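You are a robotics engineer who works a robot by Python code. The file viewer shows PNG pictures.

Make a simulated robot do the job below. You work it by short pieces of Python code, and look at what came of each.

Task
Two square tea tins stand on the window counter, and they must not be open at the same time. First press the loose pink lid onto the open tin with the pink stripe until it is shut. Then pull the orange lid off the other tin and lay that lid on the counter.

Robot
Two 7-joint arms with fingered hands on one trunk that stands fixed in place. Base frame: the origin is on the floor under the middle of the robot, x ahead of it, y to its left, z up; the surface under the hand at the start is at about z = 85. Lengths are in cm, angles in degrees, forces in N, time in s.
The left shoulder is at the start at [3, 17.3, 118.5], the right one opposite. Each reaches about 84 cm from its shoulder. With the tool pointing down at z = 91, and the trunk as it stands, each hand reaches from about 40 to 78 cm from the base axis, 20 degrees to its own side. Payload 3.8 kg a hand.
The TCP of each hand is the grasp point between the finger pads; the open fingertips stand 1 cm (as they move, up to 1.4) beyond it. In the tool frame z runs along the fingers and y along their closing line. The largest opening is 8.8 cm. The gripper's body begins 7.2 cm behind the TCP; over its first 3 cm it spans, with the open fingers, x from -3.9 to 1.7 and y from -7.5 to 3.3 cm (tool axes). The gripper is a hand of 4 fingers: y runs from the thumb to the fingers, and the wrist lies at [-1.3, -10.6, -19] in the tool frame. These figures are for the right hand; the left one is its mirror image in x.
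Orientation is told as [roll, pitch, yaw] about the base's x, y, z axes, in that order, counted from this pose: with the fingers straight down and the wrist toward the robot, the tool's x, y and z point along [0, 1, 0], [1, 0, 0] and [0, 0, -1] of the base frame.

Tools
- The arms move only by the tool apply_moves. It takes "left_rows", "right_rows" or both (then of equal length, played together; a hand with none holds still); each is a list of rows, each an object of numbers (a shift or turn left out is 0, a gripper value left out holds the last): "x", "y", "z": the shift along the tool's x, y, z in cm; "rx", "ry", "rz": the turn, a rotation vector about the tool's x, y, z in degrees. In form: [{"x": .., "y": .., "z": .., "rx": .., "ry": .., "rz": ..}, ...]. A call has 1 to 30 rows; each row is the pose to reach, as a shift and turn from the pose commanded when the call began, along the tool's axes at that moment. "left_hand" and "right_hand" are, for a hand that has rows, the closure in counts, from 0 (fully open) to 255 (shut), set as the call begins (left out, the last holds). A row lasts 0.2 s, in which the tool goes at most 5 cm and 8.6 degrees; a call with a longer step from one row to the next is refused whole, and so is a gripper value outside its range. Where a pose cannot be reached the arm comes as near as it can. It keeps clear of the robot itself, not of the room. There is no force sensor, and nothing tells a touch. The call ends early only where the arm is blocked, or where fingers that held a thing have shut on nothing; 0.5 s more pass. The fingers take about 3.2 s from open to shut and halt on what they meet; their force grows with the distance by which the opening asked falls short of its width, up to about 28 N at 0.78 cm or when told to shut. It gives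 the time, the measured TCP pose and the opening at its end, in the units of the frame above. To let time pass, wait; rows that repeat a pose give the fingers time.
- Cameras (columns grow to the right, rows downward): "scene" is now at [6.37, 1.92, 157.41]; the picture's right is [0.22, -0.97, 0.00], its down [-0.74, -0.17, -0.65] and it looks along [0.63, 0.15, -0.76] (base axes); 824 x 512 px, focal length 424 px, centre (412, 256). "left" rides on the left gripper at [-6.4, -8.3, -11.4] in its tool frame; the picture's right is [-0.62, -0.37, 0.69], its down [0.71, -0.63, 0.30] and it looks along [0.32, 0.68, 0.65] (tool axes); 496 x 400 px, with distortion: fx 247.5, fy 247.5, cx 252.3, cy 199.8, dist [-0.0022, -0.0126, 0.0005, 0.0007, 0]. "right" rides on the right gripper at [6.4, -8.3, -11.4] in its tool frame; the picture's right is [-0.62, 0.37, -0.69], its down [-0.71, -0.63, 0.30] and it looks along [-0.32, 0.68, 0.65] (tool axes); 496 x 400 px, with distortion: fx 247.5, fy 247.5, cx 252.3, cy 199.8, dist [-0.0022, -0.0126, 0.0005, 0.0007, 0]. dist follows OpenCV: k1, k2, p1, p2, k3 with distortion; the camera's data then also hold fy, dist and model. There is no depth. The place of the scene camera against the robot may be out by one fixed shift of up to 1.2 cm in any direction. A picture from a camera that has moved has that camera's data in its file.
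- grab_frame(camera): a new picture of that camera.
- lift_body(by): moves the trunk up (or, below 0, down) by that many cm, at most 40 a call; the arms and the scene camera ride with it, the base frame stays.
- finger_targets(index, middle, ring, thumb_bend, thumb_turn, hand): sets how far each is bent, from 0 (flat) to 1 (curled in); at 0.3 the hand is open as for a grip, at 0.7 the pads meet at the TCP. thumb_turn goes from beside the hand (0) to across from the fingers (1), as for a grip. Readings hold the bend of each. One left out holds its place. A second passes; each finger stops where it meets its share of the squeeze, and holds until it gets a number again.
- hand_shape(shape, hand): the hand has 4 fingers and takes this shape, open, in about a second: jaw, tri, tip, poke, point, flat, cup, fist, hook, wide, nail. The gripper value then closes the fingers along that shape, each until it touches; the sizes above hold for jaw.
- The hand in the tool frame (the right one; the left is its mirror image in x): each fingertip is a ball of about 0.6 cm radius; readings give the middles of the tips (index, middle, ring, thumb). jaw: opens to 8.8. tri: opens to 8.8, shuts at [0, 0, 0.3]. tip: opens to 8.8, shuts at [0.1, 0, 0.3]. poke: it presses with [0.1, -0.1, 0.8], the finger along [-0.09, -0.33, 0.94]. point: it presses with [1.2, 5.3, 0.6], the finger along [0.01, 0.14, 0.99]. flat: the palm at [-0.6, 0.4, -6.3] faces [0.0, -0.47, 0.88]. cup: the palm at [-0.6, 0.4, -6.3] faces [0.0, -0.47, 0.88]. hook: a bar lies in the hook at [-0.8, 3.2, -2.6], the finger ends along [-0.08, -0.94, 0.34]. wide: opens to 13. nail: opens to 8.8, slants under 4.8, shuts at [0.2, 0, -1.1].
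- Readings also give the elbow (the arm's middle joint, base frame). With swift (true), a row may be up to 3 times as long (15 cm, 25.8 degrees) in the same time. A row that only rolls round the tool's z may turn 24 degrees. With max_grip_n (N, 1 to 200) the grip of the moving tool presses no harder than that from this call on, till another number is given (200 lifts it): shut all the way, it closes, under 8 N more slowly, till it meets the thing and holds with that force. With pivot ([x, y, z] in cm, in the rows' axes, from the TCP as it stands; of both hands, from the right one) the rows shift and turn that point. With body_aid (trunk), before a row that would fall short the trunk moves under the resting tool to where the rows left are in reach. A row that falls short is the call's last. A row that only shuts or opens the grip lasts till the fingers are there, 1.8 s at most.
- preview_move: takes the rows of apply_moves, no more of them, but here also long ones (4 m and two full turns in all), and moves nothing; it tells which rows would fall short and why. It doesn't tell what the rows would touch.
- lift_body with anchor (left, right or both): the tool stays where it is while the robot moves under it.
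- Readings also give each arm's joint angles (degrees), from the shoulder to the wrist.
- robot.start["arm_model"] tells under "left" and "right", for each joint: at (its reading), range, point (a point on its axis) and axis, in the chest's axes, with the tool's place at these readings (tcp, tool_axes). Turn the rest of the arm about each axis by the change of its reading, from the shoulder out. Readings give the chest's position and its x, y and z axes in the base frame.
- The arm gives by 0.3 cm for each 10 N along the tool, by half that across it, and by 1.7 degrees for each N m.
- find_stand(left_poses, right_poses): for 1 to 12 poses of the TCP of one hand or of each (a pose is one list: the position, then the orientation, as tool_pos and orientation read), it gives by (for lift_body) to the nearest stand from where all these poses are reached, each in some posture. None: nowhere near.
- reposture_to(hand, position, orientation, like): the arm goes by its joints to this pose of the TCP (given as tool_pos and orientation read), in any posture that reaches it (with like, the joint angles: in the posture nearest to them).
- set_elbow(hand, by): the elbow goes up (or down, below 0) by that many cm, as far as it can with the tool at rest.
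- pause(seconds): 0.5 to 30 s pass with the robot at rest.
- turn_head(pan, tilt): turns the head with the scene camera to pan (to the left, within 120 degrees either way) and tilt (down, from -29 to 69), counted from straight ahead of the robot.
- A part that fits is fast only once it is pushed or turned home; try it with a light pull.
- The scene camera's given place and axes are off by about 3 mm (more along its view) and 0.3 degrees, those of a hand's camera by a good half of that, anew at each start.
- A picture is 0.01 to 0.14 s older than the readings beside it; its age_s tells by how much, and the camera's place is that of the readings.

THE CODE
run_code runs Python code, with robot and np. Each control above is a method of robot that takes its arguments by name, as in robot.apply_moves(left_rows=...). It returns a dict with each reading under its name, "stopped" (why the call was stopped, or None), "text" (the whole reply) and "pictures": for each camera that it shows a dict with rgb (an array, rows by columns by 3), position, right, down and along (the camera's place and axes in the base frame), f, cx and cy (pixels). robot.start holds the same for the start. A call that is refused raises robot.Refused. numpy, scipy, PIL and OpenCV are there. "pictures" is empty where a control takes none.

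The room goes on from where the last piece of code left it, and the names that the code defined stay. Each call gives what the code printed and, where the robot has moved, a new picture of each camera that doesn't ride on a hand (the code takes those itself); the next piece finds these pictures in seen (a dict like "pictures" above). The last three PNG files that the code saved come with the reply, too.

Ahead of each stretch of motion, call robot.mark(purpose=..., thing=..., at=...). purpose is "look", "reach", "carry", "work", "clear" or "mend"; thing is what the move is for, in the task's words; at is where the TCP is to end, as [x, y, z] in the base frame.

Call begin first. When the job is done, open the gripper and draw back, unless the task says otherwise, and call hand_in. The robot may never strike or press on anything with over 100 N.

Request:
begin()

```text
The code runs in /workdir/runs/start0.
t: 0.0
left_tool_pos: [45.5, 30.17, 110.56]
left_orientation: [-0.1, 0.0, 0.0]
left_finger_gap: 8.74
left_shape: jaw
left_bend: [0.3, 0.3, 0.3, 0.3, 0.97]
left_fingertips: [[-0.51, 4.85, 0.16], [0.94, 5.07, 0.33], [2.34, 4.93, 0.04], [0.05, -5.03, 0.12]]
left_joint angles: [-6.8, 9.0, -25.3, 121.2, -7.4, 9.6, -16.7]
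left_elbow: [11.37, 28.67, 147.94]
right_tool_pos: [57.72, -14.04, 117.2]
right_orientation: [0.0, 0.0, 0.0]
right_finger_gap: 8.76
right_shape: jaw
right_bend: [0.3, 0.3, 0.3, 0.3, 0.97]
right_fingertips: [[0.55, 4.87, 0.19], [-0.91, 5.03, 0.32], [-2.33, 5.01, -0.02], [-0.02, -4.94, 0.03]]
right_joint angles: [-31.2, 28.2, -28.7, 93.9, -19.6, 26.8, 17.7]
right_elbow: [19.25, -18.93, 146.55]
trunk travel left (down, up): [-19.2, 39.8]
chest position: [0.04, -0.01, 118.46]
chest axes: [[1.0, 0.0004, -0.0003], [-0.0004, 1.0, -0.0001], [0.0003, 0.0001, 1.0]]
head pan, tilt: [12.9, 49.4]
at 0 s; pictures: scene
```

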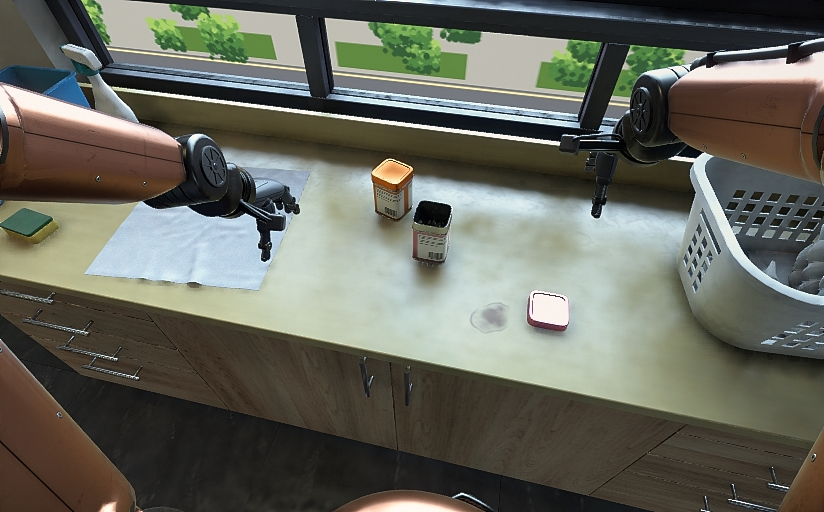

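```python
from PIL import Image
import cv2, os
print(robot.start.keys())
print(robot.start['arm_model'])
P0={}
for c in ['scene','left','right']:
    r=robot.grab_frame(camera=c)
    P0[c]=r['pictures'][c]
    print(c,{k:v for k,v in P0[c].items() if k!='rgb'})
def crop(p,box,s,name):
    im=Image.fromarray(p['rgb']).crop(box)
    im=im.resize((im.width*s,im.height*s),Image.BICUBIC); im.save(name)
crop(P0['scene'],(350,140,480,280),8,'a.png')
crop(P0['left'],(0,0,496,400),2,'b.png')
crop(P0['right'],(0,0,496,400),2,'c.png')
```

```text
dict_keys(['stopped', 'text', 't', 'left_tool_pos', 'left_orientation', 'left_finger_gap', 'left_shape', 'left_bend', 'left_fingertips', 'left_joint angles', 'left_elbow', 'right_tool_pos', 'right_orientation', 'right_finger_gap', 'right_shape', 'right_bend', 'right_fingertips', 'right_joint angles', 'right_elbow', 'trunk travel left (down, up)', 'chest position', 'chest axes', 'head pan, tilt', 'pictures', 'arm_model'])
{'left': {'at': [-6.77, 9.01, -25.29, 121.2, -7.42, 9.61, -16.7], 'range': [[-129.0, 129.0], [-84.0, 118.0], [-147.0, 147.0], [2.0, 147.0], [-164.0, 164.0], [-115.0, 115.0], [-172.0, 172.0]], 'point': [[2.97, 11.92, -14.83], [2.97, 17.34, 0.03], [4.47, 20.45, 9.06], [11.3, 28.59, 29.29], [20.37, 30.48, 25.1], [34.96, 31.46, 11.11], [39.18, 31.46, 5.52]], 'axis': [[-0.0002, 0.3429, 0.9394], [0.118, 0.9328, -0.3404], [-0.1553, -0.3213, -0.9342], [-0.3123, 0.9131, -0.2621], [-0.7212, -0.0483, 0.691], [-0.2298, 0.9578, -0.1729], [-0.602, -0.0003, 0.7985]], 'slides': [False, False, False, False, False, False, False], 'tcp': [45.56, 30.2, -7.87], 'tool_axes': [[-0.0003, 1.0, 0.0001], [1.0, 0.0003, 0.0002], [0.0002, 0.0001, -1.0]]}, 'right': {'at': [-31.2, 28.23, -28.69, 93.9, -19.59, 26.78, 17.73], 'range': [[-129.0, 129.0], [-84.0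, 118.0], [-147.0, 147.0], [2.0, 147.0], [-164.0, 164.0], [-115.0, 115.0], [-172.0, 172.0]], 'point': [[2.97, -11.93, -14.83], [2.97, -17.35, 0.03], [6.88, -18.05, 8.84], [19.23, -19.2, 28.03], [29.27, -18.12, 26.84], [47.08, -15.34, 17.64], [51.3, -15.34, 12.06]], 'axis': [[0.0002, 0.343, -0.9394], [-0.5181, 0.8035, 0.2932], [0.4043, -0.0721, 0.9118], [-0.0926, 0.9885, 0.1192], [0.8803, 0.1372, -0.4542], [-0.2432, 0.9524, -0.1837], [0.6023, -0.0002, -0.7983]], 'slides': [False, False, False, False, False, False, False], 'tcp': [57.69, -14.09, -1.33], 'tool_axes': [[-0.0002, 1.0, -0.0003], [1.0, 0.0002, 0.0006], [0.0006, -0.0003, -1.0]]}}
scene {'position': array([  6.37,   1.92, 157.41]), 'right': array([ 0.2235, -0.9747,  0.    ]), 'down': array([-0.7397, -0.1696, -0.6512]), 'along': array([ 0.6347,  0.1456, -0.7589]), 'f': 424.2, 'cx': 412.0, 'cy': 256.0, 'age_s': 0.034}
left {'position': array([ 37.33,  23.82, 122.06]), 'right': array([-0.3682, -0.621 , -0.692 ]), 'down': array([-0.6314,  0.7134, -0.3042]), 'along': array([ 0.6825,  0.3248, -0.6548]), 'f': 247.5, 'cx': 252.3, 'cy': 199.8, 'fy': 247.5, 'dist': array([-0.0022, -0.0126,  0.0005,  0.0007,  0.    ]), 'model': 'radial', 'age_s': 0.03}
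right {'position': array([ 49.56,  -7.49, 128.66]), 'right': array([ 0.3687, -0.6186,  0.6938]), 'down': array([-0.6288, -0.7157, -0.3039]), 'along': array([ 0.6845, -0.3242, -0.653 ]), 'f': 247.5, 'cx': 252.3, 'cy': 199.8, 'fy': 247.5, 'dist': array([-0.0022, -0.0126,  0.0005,  0.0007,  0.    ]), 'model': 'radial', 'age_s': 0.039}
at 0 s; pictures: a.png, b.png, c.png
```

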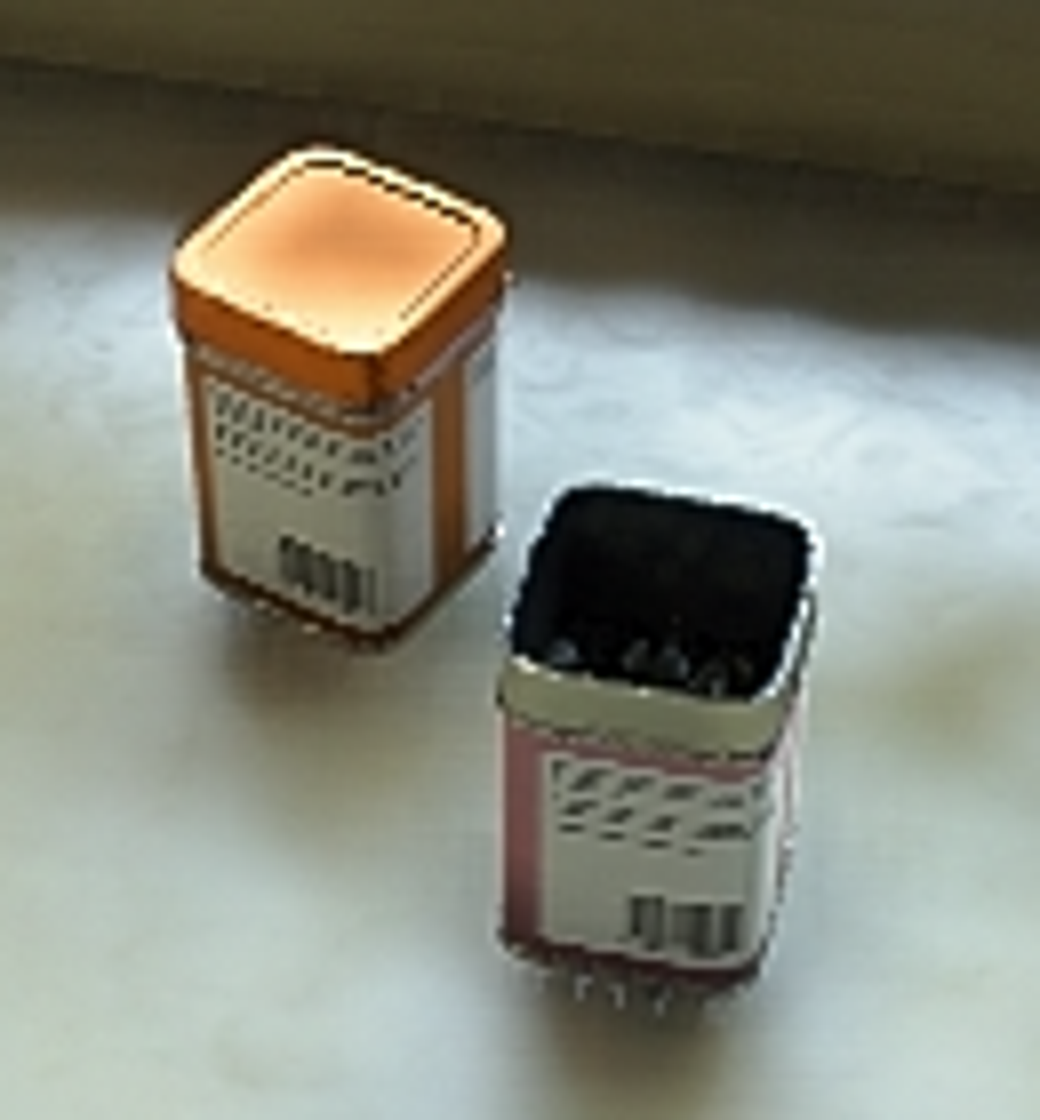

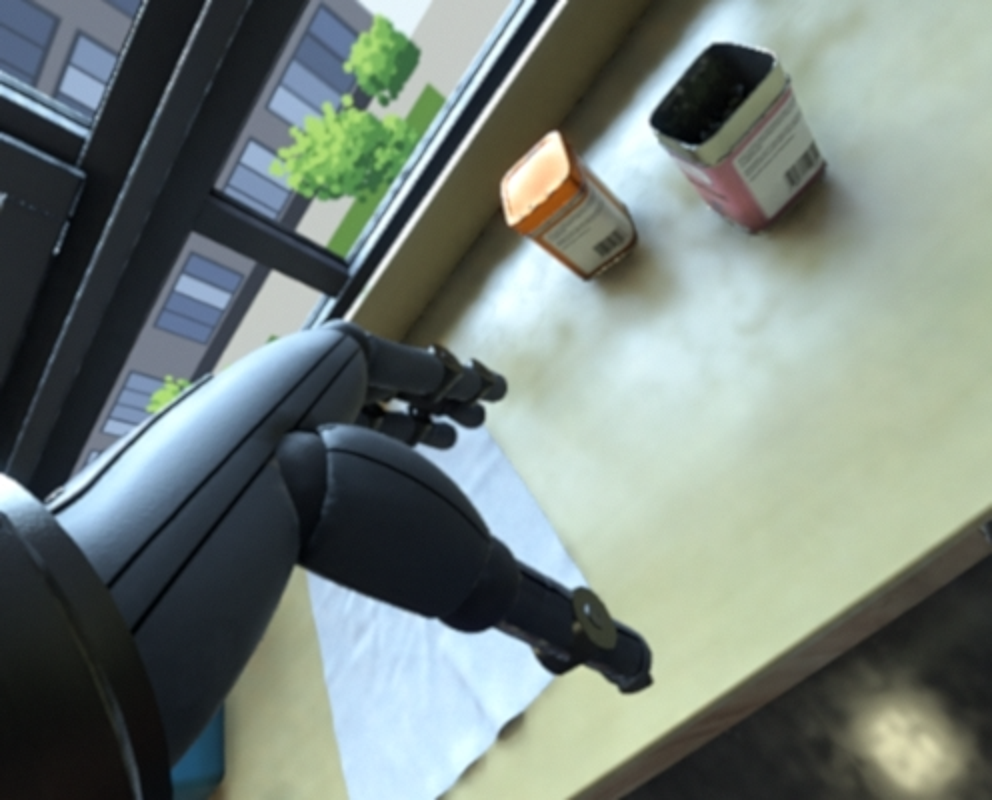

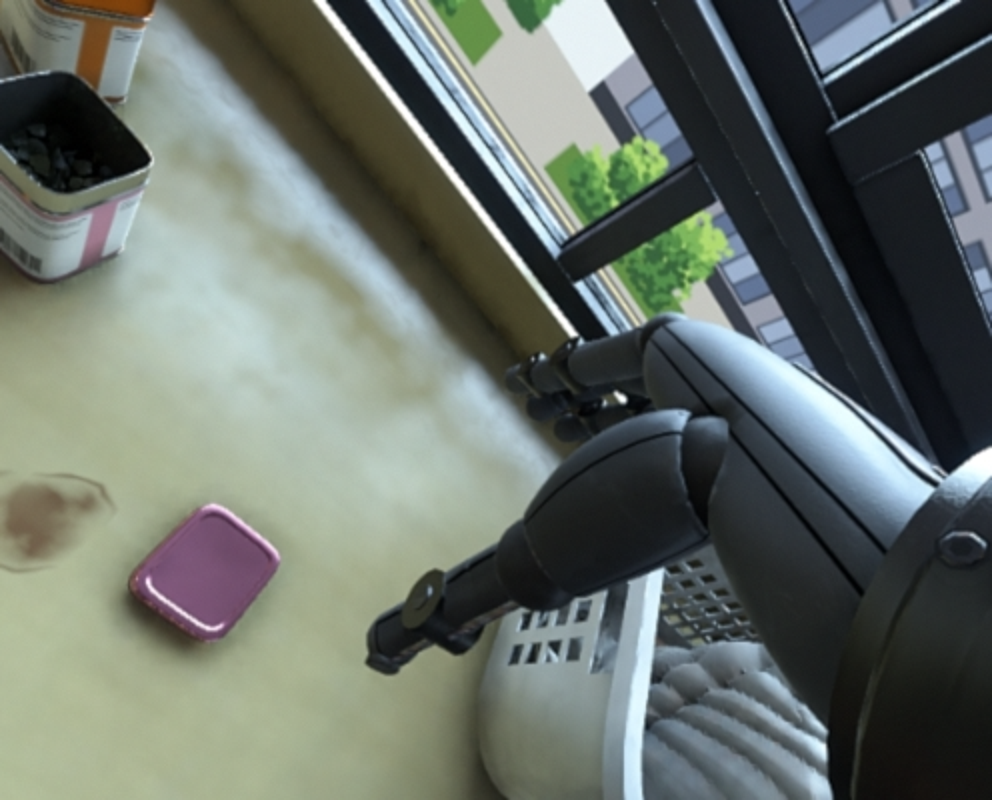

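```python
def proj(p,X):
    X=np.atleast_2d(np.array(X,float))-p['position']
    x=X@p['right'];y=X@p['down'];z=X@p['along']
    a=x/z;b=y/z
    if 'dist' in p:
        k1,k2,p1,p2,k3=p['dist'];r2=a*a+b*b
        f=1+k1*r2+k2*r2**2+k3*r2**3
        a,b=a*f+2*p1*a*b+p2*(r2+2*a*a), b*f+p1*(r2+2*b*b)+2*p2*a*b
    return np.stack([p['cx']+p['f']*a,p['cy']+p.get('fy',p['f'])*b],1)
def ray(p,u,v):
    a=(u-p['cx'])/p['f'];b=(v-p['cy'])/p.get('fy',p['f'])
    if 'dist' in p:
        K=np.array([[p['f'],0,p['cx']],[0,p['fy'],p['cy']],[0,0,1]])
        a,b=cv2.undistortPoints(np.array([[[u,v]]],float),K,np.array(p['dist']))[0,0]
    d=a*p['right']+b*p['down']+p['along'];return d/np.linalg.norm(d)
def atz(p,u,v,z):
    d=ray(p,u,v);return p['position']+d*(z-p['position'][2])/d[2]
def tri(obs):
    A=np.zeros((3,3));b=np.zeros(3)
    for p,u,v in obs:
        d=ray(p,u,v);M=np.eye(3)-np.outer(d,d);A+=M;b+=M@p['position']
    X=np.linalg.solve(A,b)
    return X,[np.round(proj(p,X)[0]-[u,v],1) for p,u,v in obs]
S,L,R=P0['scene'],P0['left'],P0['right']
print('pink lid top',tri([(S,548.5,308.5),(R,103,285)]))
print('orange lid top',tri([(S,350+340/8,140+250/8),(L,268,89)]))
print('pink tin top',tri([(S,350+662/8,140+592/8),(L,357.5,48),(R,30,66)]))
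crop(S,(515,280,585,345),12,'a.png')
crop(L,(235,5,435,155),6,'b.png')
crop(R,(0,0,160,340),4,'c.png')
```

```text
pink lid top (array([ 58.28216888, -14.27203724,  86.55461735]), [array([1.2, 0.2]), array([-1.2, -1.1])])
orange lid top (array([78.32534947, 22.6138732 , 98.17919991]), [array([1. , 2.5]), array([-3.2, -0.6])])
pink tin top (array([69.25908526, 11.23548967, 96.2042397 ]), [array([3.3, 2.1]), array([-5.9,  0.6]), array([-4.5, -0.8])])
at 0 s; pictures: a.png, b.png, c.png
```

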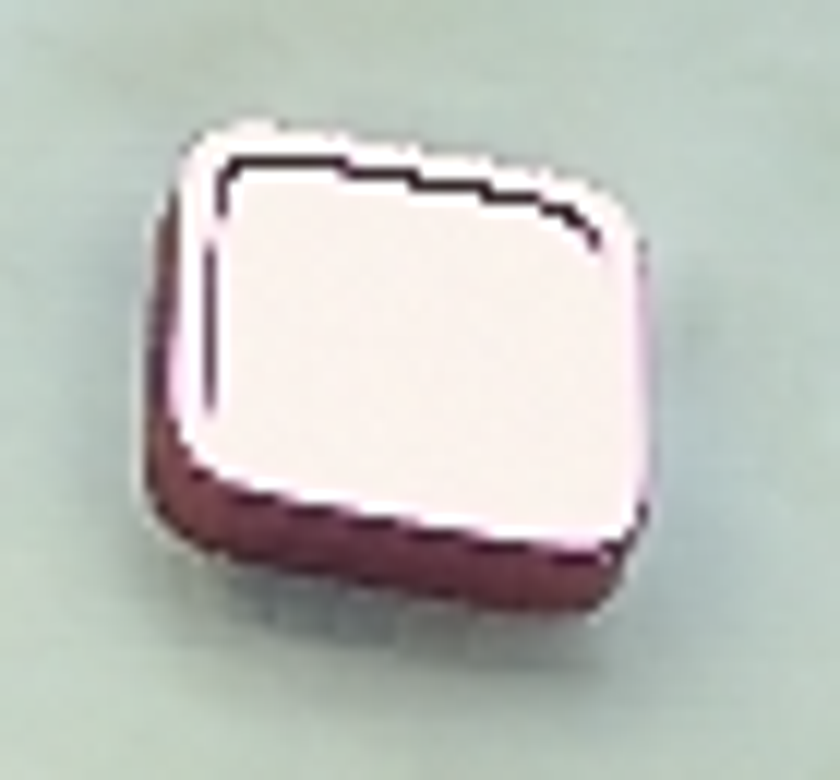

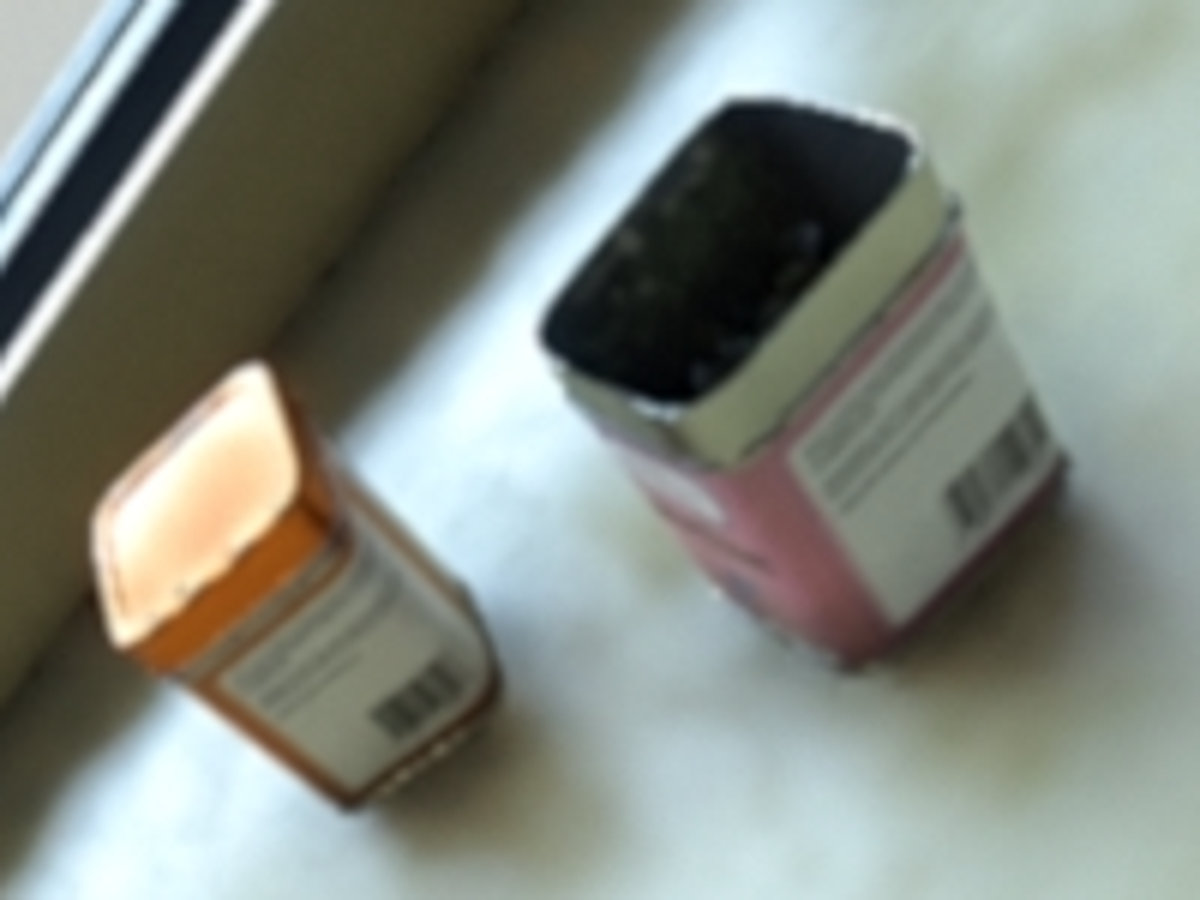

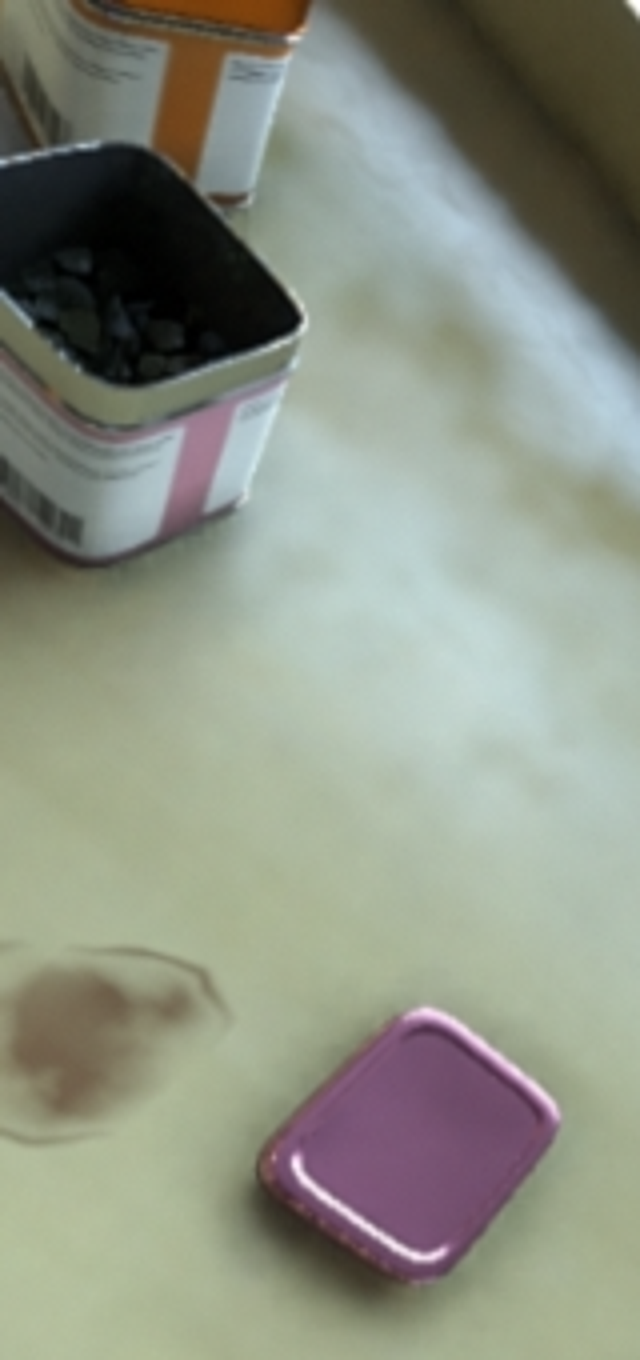

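```python
from scipy.optimize import least_squares
from scipy.spatial.transform import Rotation as Rot
from PIL import ImageDraw
def rsq(cx,cy,z,w,r,yaw,n=8):
    pts=[]
    for k,(sx,sy) in enumerate([(1,1),(-1,1),(-1,-1),(1,-1)]):
        for a in np.linspace(0,np.pi/2,n)+k*np.pi/2:
            pts.append([sx*(w/2-r)+r*np.cos(a),sy*(w/2-r)+r*np.sin(a),0])
    return Rot.from_euler('z',yaw,degrees=True).apply(np.array(pts))+[cx,cy,z]
def sd(P,cx,cy,w,r,yaw):
    q=Rot.from_euler('z',-yaw,degrees=True).apply(np.atleast_2d(P)-[cx,cy,0])[:,:2]
    q=np.abs(q)-(w/2-r)
    return np.linalg.norm(np.maximum(q,0),axis=1)+np.minimum(q.max(1),0)-r
def polydist(poly,pts):
    A=poly;B=np.roll(poly,-1,0);out=[]
    for q in pts:
        d=B-A;t=np.clip(((q-A)*d).sum(1)/np.maximum((d*d).sum(1),1e-12),0,1)
        e=np.linalg.norm(A+t[:,None]*d-q,axis=1).min()
        s=cv2.pointPolygonTest(poly.astype(np.float32),(float(q[0]),float(q[1])),False)
        out.append(-e if s>0 else e)
    return np.array(out)
def cp(pts,o,s): return np.array(pts,float)/s+o
def shifted(p,d):
    q=dict(p);q['position']=p['position']+d;return q
tinS=cp([(600,483),(700,490),(790,512),(818,545),(808,600),(785,670),(765,697),(735,703),(650,688),(560,670),(515,655),(510,630),(530,560),(555,500)],(350,140),8)
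tinL=cp([(740,98),(800,103),(870,118),(912,140),(905,175),(830,265),(750,355),(700,397),(660,405),(600,380),(550,350),(540,325),(580,265),(650,185),(710,118)],(235,5),6)
tinR=cp([(0,160),(60,148),(120,142),(160,155),(220,215),(280,280),(304,320),(290,338),(230,358),(170,380),(130,388),(90,375),(40,335),(0,293)],(0,0),4)
tbS=cp([(505,945),(560,962),(650,980),(730,990),(765,975)],(350,140),8)
tbL=cp([(850,668),(900,645),(980,570),(1060,490),(1068,465)],(235,5),6)
tbR=cp([(30,540),(90,567),(160,545),(230,515)],(0,0),4)
lidS=cp([(240,120),(400,145),(570,175),(630,220),(648,300),(645,480),(625,530),(580,547),(400,515),(230,478),(180,430),(172,380),(180,200),(195,145)],(515,280),12)
lbS=cp([(150,500),(190,550),(300,577),(450,603),(570,615),(615,590)],(515,280),12)
lidR=cp([(425,1008),(480,1042),(540,1090),(560,1120),(530,1175),(470,1250),(430,1282),(390,1268),(330,1230),(280,1190),(275,1160),(330,1090),(390,1028)],(0,0),4)
oS=cp([(320,143),(400,168),(480,205),(505,235),(490,262),(440,305),(385,348),(350,353),(270,322),(195,288),(175,262),(195,230),(250,185)],(350,140),8)
oL=cp([(255,362),(275,385),(297,450),(297,490),(240,550),(170,615),(125,648),(108,620),(92,540),(105,495),(170,430),(230,375)],(235,5),6)
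obS=cp([(205,580),(280,618),(360,648),(400,638),(450,592),(492,550)],(350,140),8)
obL=cp([(345,808),(420,768),(490,712),(503,680)],(235,5),6)
def res(v):
    d=v[:3];zt=v[3];Sx=shifted(S,d)
    tx,ty,tz,tw,tr,tyaw=v[4:10];lx,ly,lz,lw,lr,lyaw=v[10:16];ox,oy,oz,ow,orr,oyaw=v[16:22];bw,obw=v[22:24]
    o=[]
    for c,pts in [(Sx,tinS),(L,tinL),(R,tinR)]: o+=list(polydist(proj(c,rsq(tx,ty,tz,tw,tr,tyaw)),pts))
    for c,pts in [(Sx,tbS),(L,tbL),(R,tbR)]: o+=list(.6*polydist(proj(c,rsq(tx,ty,zt,bw,tr,tyaw)),pts))
    for c,pts in [(Sx,lidS),(R,lidR)]: o+=list(polydist(proj(c,rsq(lx,ly,lz,lw,lr,lyaw)),pts))
    o+=list(polydist(proj(Sx,rsq(lx,ly,zt,lw,lr,lyaw)),lbS))
    for c,pts in [(Sx,oS),(L,oL)]: o+=list(polydist(proj(c,rsq(ox,oy,oz,ow,orr,oyaw)),pts))
    for c,pts in [(Sx,obS),(L,obL)]: o+=list(.6*polydist(proj(c,rsq(ox,oy,zt,obw,orr,oyaw)),pts))
    o+=list(d/0.8)+[(bw-tw-0.3)/0.2,(obw-ow)/0.2]
    return np.array(o)
v0=[0,0,0,85,69,11,96,7,1,0,58.3,-14.3,86.6,7.3,1,0,78,22.6,97,7,1,-20,7.3,7]
f=least_squares(res,v0);v=f.x
np.set_printoptions(precision=2,suppress=True,linewidth=160)
print(v[:4],v[4:10],v[10:16],v[16:22],v[22:],np.std(f.fun),sep='\n')
def overlay(p,box,s,polys,name=None):
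    im=Image.fromarray(p['rgb']).crop(box);im=im.resize((im.width*s,im.height*s),Image.BICUBIC)
    dr=ImageDraw.Draw(im)
    for P in polys:
        q=(proj(p,P)-box[:2])*s
        if len(q)==1: dr.ellipse([q[0,0]-3,q[0,1]-3,q[0,0]+3,q[0,1]+3],outline=(0,255,0))
        else: dr.line([tuple(x) for x in q]+[tuple(q[0])],fill=(0,255,0),width=1)
    if name: im.save(name)
    return im
zt=v[3]
polys=[rsq(*v[4:10]),rsq(v[4],v[5],zt,v[22],v[8],v[9]),rsq(*v[10:16]),rsq(v[10],v[11],zt,*v[13:16]),rsq(*v[16:22]),rsq(v[16],v[17],zt,v[23],v[20],v[21])]
Sx=shifted(S,v[:3])
overlay(Sx,(350,140,590,345),5,polys,'a.png');overlay(L,(235,5,435,155),5,polys,'b.png');overlay(R,(0,0,160,340),4,polys,'c.png');
```

```text
[ 0.59 -0.95 -0.81 84.78]
[69.67 10.97 96.22  7.15  1.2  -0.22]
[ 58.45 -14.92  86.82   7.51   1.4    0.33]
[ 81.23  22.46  96.22   7.71   1.53 -20.64]
[7.35 7.66]
0.7891481742387939
at 0 s; pictures: a.png, b.png, c.png
```

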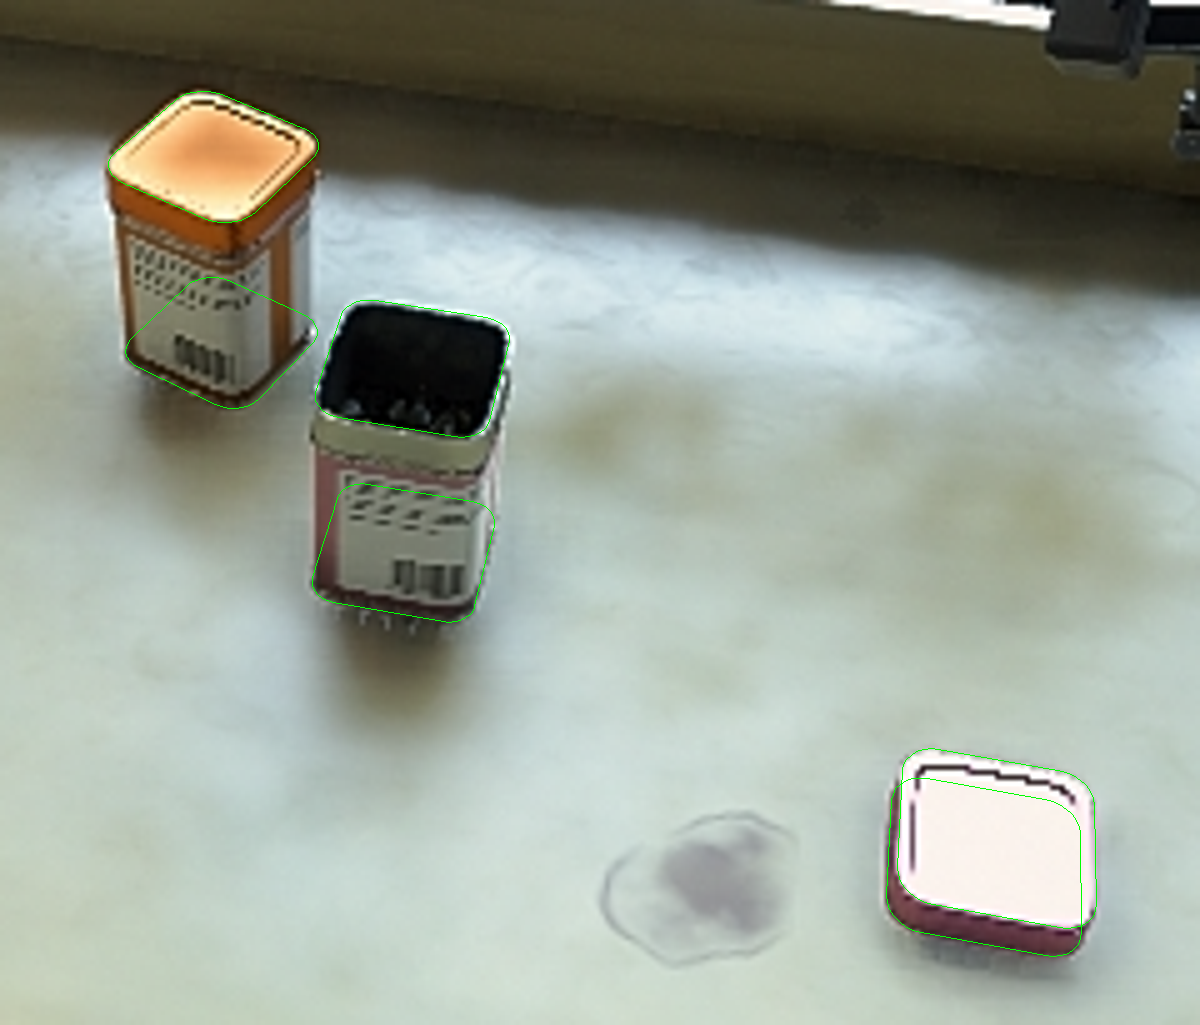

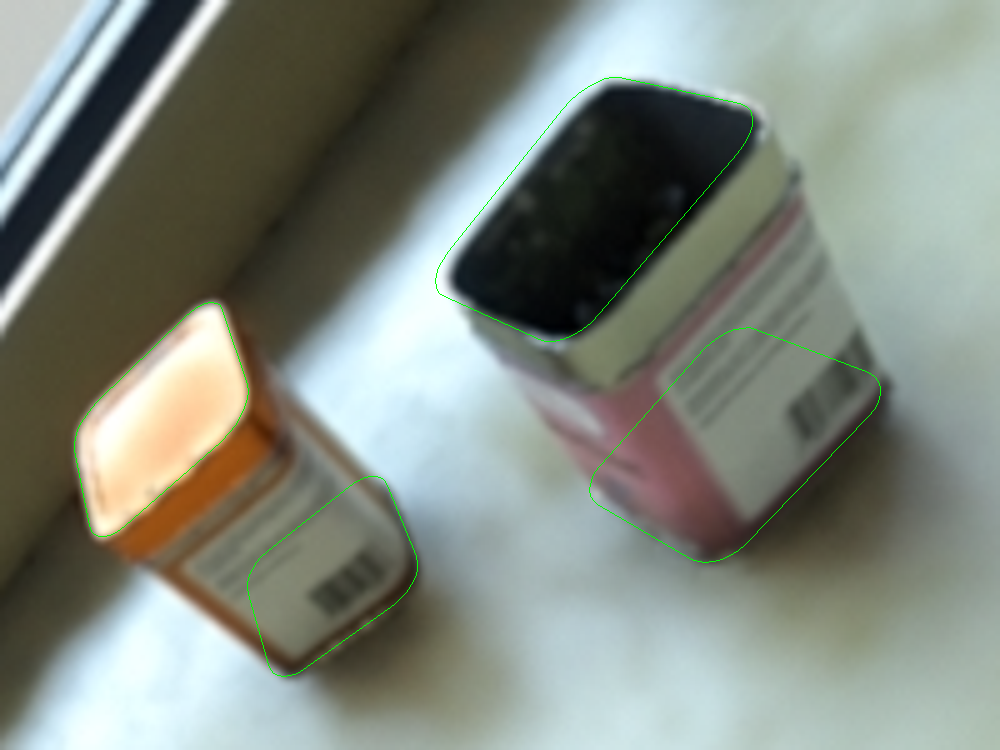

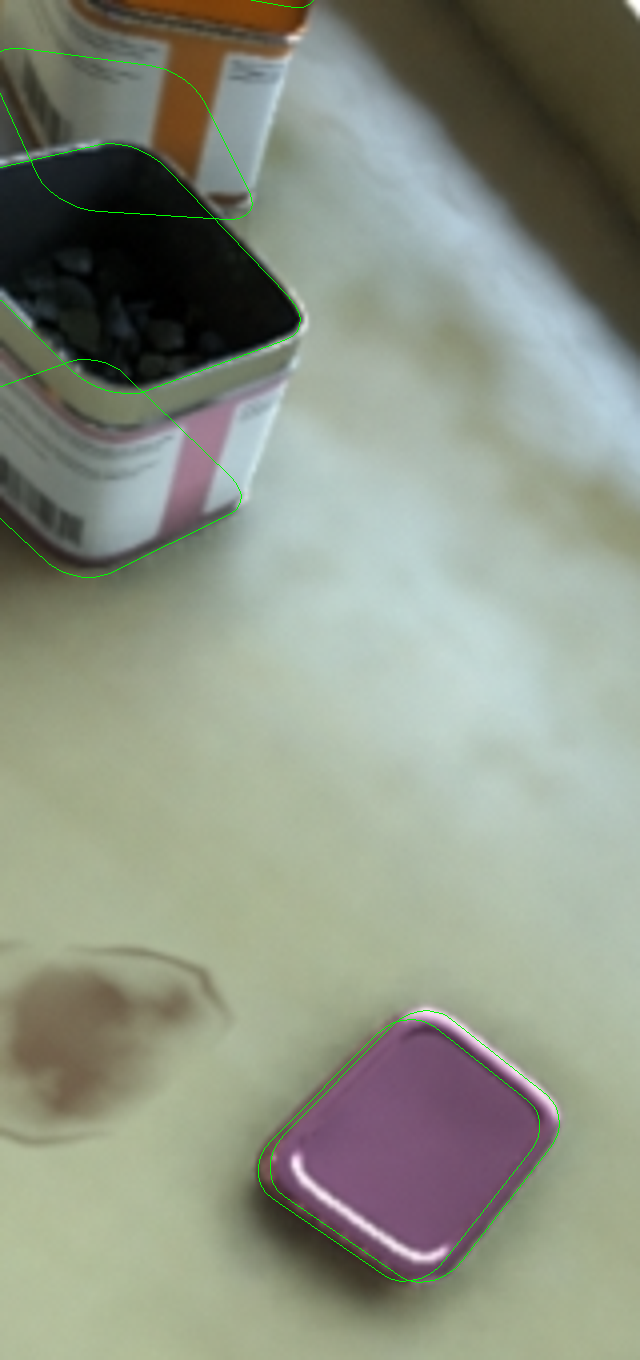

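```python
R0=np.array([[0,1,0],[1,0,0],[0,0,-1.]]).T
def ori2R(o): return Rot.from_euler('xyz',o,degrees=True).as_matrix()@R0
def R2ori(M): return Rot.from_matrix(M@R0.T).as_euler('xyz',degrees=True)
st=robot.start
cmd={h:(np.array(st[h+'_tool_pos'],float),ori2R([0,0,0])) for h in ['left','right']}
def row(h,p,M):
    p0,M0=cmd[h];d=M0.T@(np.array(p)-p0);rv=Rot.from_matrix(M0.T@M).as_rotvec(degrees=True)
    return dict(zip(['x','y','z','rx','ry','rz'],[round(float(a),3) for a in list(d)+list(rv)]))
def sideR(head,pitch):
    h=np.radians(head);q=np.radians(pitch)
    z=np.array([np.cos(h)*np.cos(q),np.sin(h)*np.cos(q),-np.sin(q)]);y=np.array([-np.sin(h),np.cos(h),0]);return np.stack([np.cross(y,z),y,z],1)
for o in ([0,0,0],[10,-2,0]):
    M=ori2R(o)
    print(o,robot.preview_move(right_rows=[row('right',p,M) for p in ([58.4,-14.5,94],[58.4,-14.5,86.3],[60,-10,100],[69.7,11.4,100],[69.7,11.4,95])])['text'])
for pit in (15,25):
    M=sideR(-20.6,pit);print(R2ori(M))
    print(robot.preview_move(left_rows=[row('left',[68,28,98],M),row('left',[81.2,22.4,90],M),row('left',[64,24,92],M),row('left',[58,18,91],sideR(-50,pit))])['text'])
    print(robot.find_stand(left_poses=[[81.2,22.4,90]+list(R2ori(M)),[58,18,91]+list(R2ori(sideR(-50,pit)))],right_poses=[[69.7,11.4,96,10,-2,0],[58,18,97,0,0,40]])['text'])
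```

```text
[0, 0, 0] every row is in reach
right fingertips at the last pose, as now bent (base frame): [[74.6, 11.9, 94.8], [74.7, 10.5, 94.7], [74.7, 9.1, 95.0], [64.7, 11.4, 94.9]]
[10, -2, 0] every row is in reach
right fingertips at the last pose, as now bent (base frame): [[74.6, 11.9, 95.0], [74.7, 10.5, 94.7], [74.7, 9.1, 94.7], [64.7, 11.4, 94.7]]
[-75.    0.   69.4]
every row is in reach
left fingertips at the last pose, as now bent (base frame): [[62.0, 20.9, 91.5], [62.0, 21.2, 90.1], [61.5, 21.7, 88.9], [54.3, 14.8, 91.1]]
by: None
[-65.    0.   69.4]
every row is in reach
left fingertips at the last pose, as now bent (base frame): [[62.1, 20.9, 91.4], [61.8, 21.3, 90.1], [61.3, 22.0, 89.0], [54.3, 14.8, 91.0]]
by: None
at 0 s; pictures: scene
```

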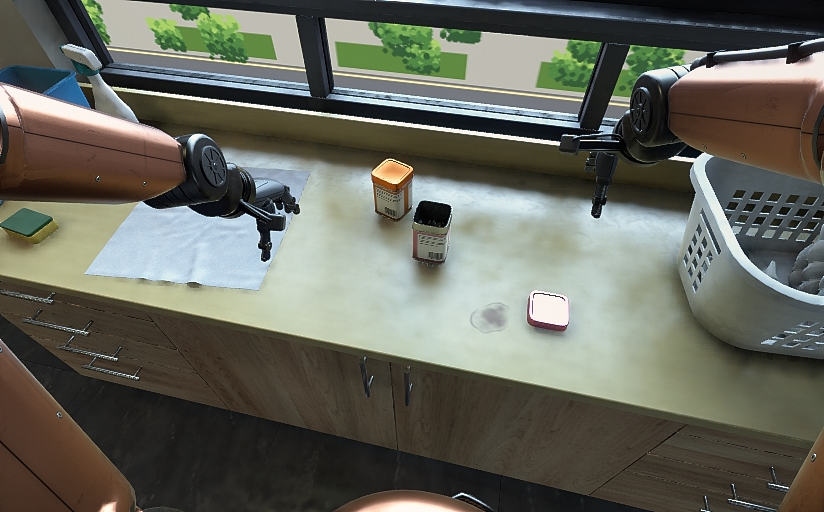

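```python
for pit in (15,25,35):
    print('L',pit,robot.find_stand(left_poses=[[81.2,22.4,90]+list(R2ori(sideR(-20.6,pit)))])['text'],robot.find_stand(left_poses=[[58,18,91]+list(R2ori(sideR(-50,pit)))])['text'])
for p in ([69.7,11.4,96,0,0,0],[69.7,11.4,96,10,-2,0],[69.7,11.4,96,15,-3,0],[58,18,97,0,0,40],[81.2,22.4,96,0,-30,30]):
    print('R',p,robot.find_stand(right_poses=[p])['text'])
AM=st['arm_model']
def fk(h,q,chest=np.array([0,0,118.46])):
    m=AM[h];Rm=np.eye(3);t=np.zeros(3);pts=[]
    for i in range(7):
        a=np.array(m['axis'][i]);p=np.array(m['point'][i]);pts.append(Rm@p+t+chest)
        Ri=Rot.from_rotvec(a/np.linalg.norm(a)*(q[i]-m['at'][i]),degrees=True).as_matrix()
        t=Rm@(p-Ri@p)+t;Rm=Rm@Ri
    return Rm@np.array(m['tcp'])+t+chest,Rm@np.array(m['tool_axes']).T,np.array(pts)
def wrist(h,p,M): return np.array(p)+M@np.array([1.3 if h=='left' else -1.3,-10.6,-19])
def ext(h,p,M,zc=118.5): return np.linalg.norm(wrist(h,p,M)-[3,17.3 if h=='left' else -17.3,zc])
q=list(AM['right']['at'])
for e in (2,10,20,30,40):
    q[3]=e;_,_,pts=fk('right',q);print(e,np.linalg.norm(pts[5]-pts[1]))
for o in ([0,0,0],[10,-2,0],[15,-3,0]): print(o,ext('right',[69.7,11.4,96],ori2R(o)))
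for pit in (15,25,35): print(pit,[ext('left',[81.2,22.4,90],sideR(-20.6,pit),z) for z in (118.5,110)],wrist('left',[81.2,22.4,90],sideR(-20.6,pit)))
```

```text
L 15 by: -10.0 by: 0.0
L 25 by: -10.0 by: 0.0
L 35 by: None by: 0.0
R [69.7, 11.4, 96, 0, 0, 0] by: None
R [69.7, 11.4, 96, 10, -2, 0] by: None
R [69.7, 11.4, 96, 15, -3, 0] by: None
R [58, 18, 97, 0, 0, 40] by: 0.0
R [81.2, 22.4, 96, 0, -30, 30] by: None
2 62.11610574870622
10 62.38394419110164
20 62.29199513487141
30 61.72670811939244
40 60.69240599313826
[0, 0, 0] 62.53175193451723
[10, -2, 0] 60.638885874567
[15, -3, 0] 59.8080298020482
15 [np.float64(62.17973010301934), np.float64(59.298570189267245)] [59.98 19.05 93.66]
25 [np.float64(61.772685024896894), np.float64(59.33035404945648)] [60.84 18.73 96.85]
35 [np.float64(62.083666989820344), np.float64(60.077397044691516)] [62.2  18.22 99.83]
at 0 s; pictures: scene
```

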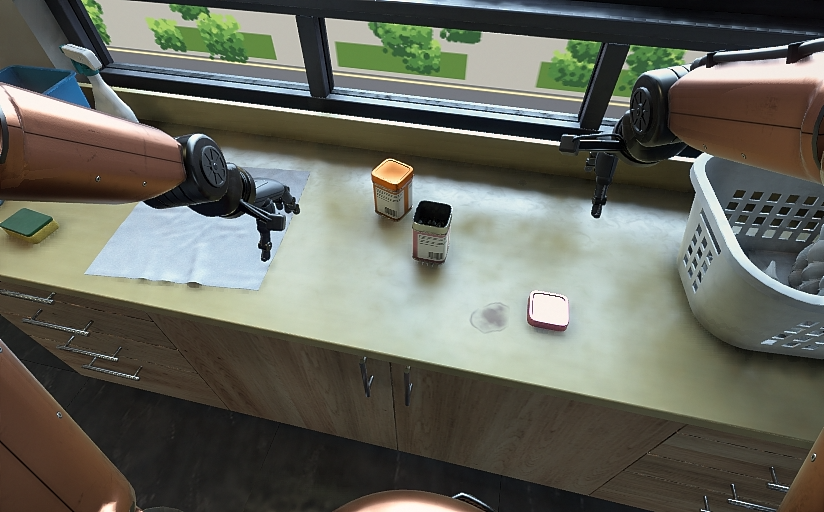

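```python
from scipy.interpolate import PchipInterpolator, CubicSpline
from scipy.spatial.transform import Slerp
last={}
def path(h,wps,vmax=3.5,wmax=6.5,n=None):
    """smooth eased path from the commanded pose through waypoints [(p,M),...]"""
    ps=np.array([cmd[h][0]]+[np.array(w[0],float) for w in wps]);Ms=Rot.from_matrix([cmd[h][1]]+[w[1] for w in wps])
    seg=[max(np.linalg.norm(ps[i+1]-ps[i])/vmax,np.degrees((Ms[i].inv()*Ms[i+1]).magnitude())/wmax,1e-3) for i in range(len(wps))]
    T=np.r_[0,np.cumsum(seg)]
    if n is None: n=max(2,int(np.ceil(T[-1]*1.3))+1)
    u=np.arange(1,n+1)/n;a=0.22
    s=np.where(u<a,u*u/(2*a),np.where(u>1-a,(1-a)-(1-u)**2/(2*a),u-a/2))/(1-a)*T[-1]
    s=np.clip(s,0,T[-1])
    P=PchipInterpolator(T,ps)(s);Q=Slerp(T,Ms)(s).as_matrix()
    return list(zip(P,Q))
def show(r,hs=('left','right')):
    print('t',r['t'],'stopped',r['stopped'],'chest',r.get('chest position'))
    for h in hs:
        print(h,'cmd',cmd[h][0],R2ori(cmd[h][1]),'meas',r[h+'_tool_pos'],r[h+'_orientation'],'gap',r[h+'_finger_gap'])
        print('   tips',r[h+'_fingertips'],'bend',r[h+'_bend'],'q',r[h+'_joint angles'],'elbow',r[h+'_elbow'])
def play(left=None,right=None,preview=False,**kw):
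    global last
    a={}
    n=max(len(x) for x in (left,right) if x)
    for h,x in (('left',left),('right',right)):
        if x: a[h+'_rows']=[row(h,p,M) for p,M in x+[x[-1]]*(n-len(x))]
    if preview: return robot.preview_move(**a)['text']
    r=robot.apply_moves(**a,**kw)
    for h,x in (('left',left),('right',right)):
        if x: cmd[h]=(np.array(x[-1][0]),x[-1][1])
    last=r;show(r,[h for h,x in (('left',left),('right',right)) if x])
    if r['stopped']: print(r['text'])
    return r
def pic(c): return robot.grab_frame(camera=c)['pictures'][c]
MG=ori2R([12,-2.5,0])
robot.mark(purpose='reach',thing='pink lid',at=[58.45,-14.45,86.3])
r=robot.lift_body(by=-10)
for h in cmd: cmd[h]=(cmd[h][0]+[0,0,-10],cmd[h][1])
show(r)
r=play(right=path('right',[([58.45,-14.45,92.5],MG)]))
print(r['text'])
P1={c:pic(c) for c in ['scene','left','right']}
overlay(P1['right'],(0,0,496,400),2,polys,'a.png');overlay(P1['left'],(0,0,496,400),2,polys,'b.png');overlay(shifted(P1['scene'],v[:3]),(330,100,650,340),4,polys,'c.png');
```

```text
t 1.8 stopped None chest [0.01, -0.0, 108.52]
left cmd [ 45.5   30.17 100.56] [0. 0. 0.] meas [45.65, 30.18, 100.61] [-0.1, 0.0, 0.0] gap 8.74
   tips [[-0.51, 4.85, 0.16], [0.94, 5.07, 0.33], [2.34, 4.93, 0.04], [0.05, -5.03, 0.12]] bend [0.3, 0.3, 0.3, 0.3, 0.97] q [-7.3, 9.0, -25.8, 121.1, -7.4, 9.8, -16.6] elbow [11.26, 28.84, 137.75]
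right cmd [ 57.72 -14.04 107.2 ] [0. 0. 0.] meas [57.67, -14.02, 107.32] [0.0, 0.0, 0.1] gap 8.75
   tips [[0.55, 4.87, 0.19], [-0.91, 5.03, 0.32], [-2.33, 5.01, -0.02], [-0.02, -4.94, 0.03]] bend [0.3, 0.3, 0.3, 0.3, 0.97] q [-31.5, 28.2, -29.0, 93.8, -19.2, 26.9, 17.4] elbow [19.2, -19.23, 136.33]
t 3.5 stopped None chest [0.01, -0.0, 108.51]
right cmd [ 58.45 -14.45  92.5 ] [12.  -2.5 -0. ] meas [58.45, -14.48, 92.4] [11.8, -2.4, 0.1] gap 8.75
   tips [[0.55, 4.87, 0.19], [-0.91, 5.03, 0.32], [-2.33, 5.01, -0.02], [-0.02, -4.94, 0.03]] bend [0.3, 0.3, 0.3, 0.3, 0.97] q [-5.2, 38.1, -9.5, 103.0, -13.5, -0.4, 9.6] elbow [25.77, -23.95, 130.69]
t: 3.5
left_tool_pos: [45.64, 30.18, 100.56]
left_orientation: [-0.1, 0.0, 0.0]
left_finger_gap: 8.74
left_shape: jaw
left_bend: [0.3, 0.3, 0.3, 0.3, 0.97]
left_fingertips: [[-0.51, 4.85, 0.16], [0.94, 5.07, 0.33], [2.34, 4.93, 0.04], [0.05, -5.03, 0.12]]
left_joint angles: [-7.3, 9.0, -25.7, 121.1, -7.4, 9.7, -16.7]
left_elbow: [11.26, 28.84, 137.75]
right_tool_pos: [58.45, -14.48, 92.4]
right_orientation: [11.8, -2.4, 0.1]
right_finger_gap: 8.75
right_shape: jaw
right_bend: [0.3, 0.3, 0.3, 0.3, 0.97]
right_fingertips: [[0.55, 4.87, 0.19], [-0.91, 5.03, 0.32], [-2.33, 5.01, -0.02], [-0.02, -4.94, 0.03]]
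right_joint angles: [-5.2, 38.1, -9.5, 103.0, -13.5, -0.4, 9.6]
right_elbow: [25.77, -23.95, 130.69]
right joints allow a turn about the tool's z of: [140.0, -120.0]
trunk travel left (down, up): [-9.2, 49.8]
chest position: [0.01, -0.0, 108.51]
chest axes: [[1.0, 0.0, -0.0003], [0.0, 1.0, -0.0001], [0.0003, 0.0001, 1.0]]
head pan, tilt: [12.9, 49.4]
at 4 s; pictures: scene, a.png, b.png, c.png
```

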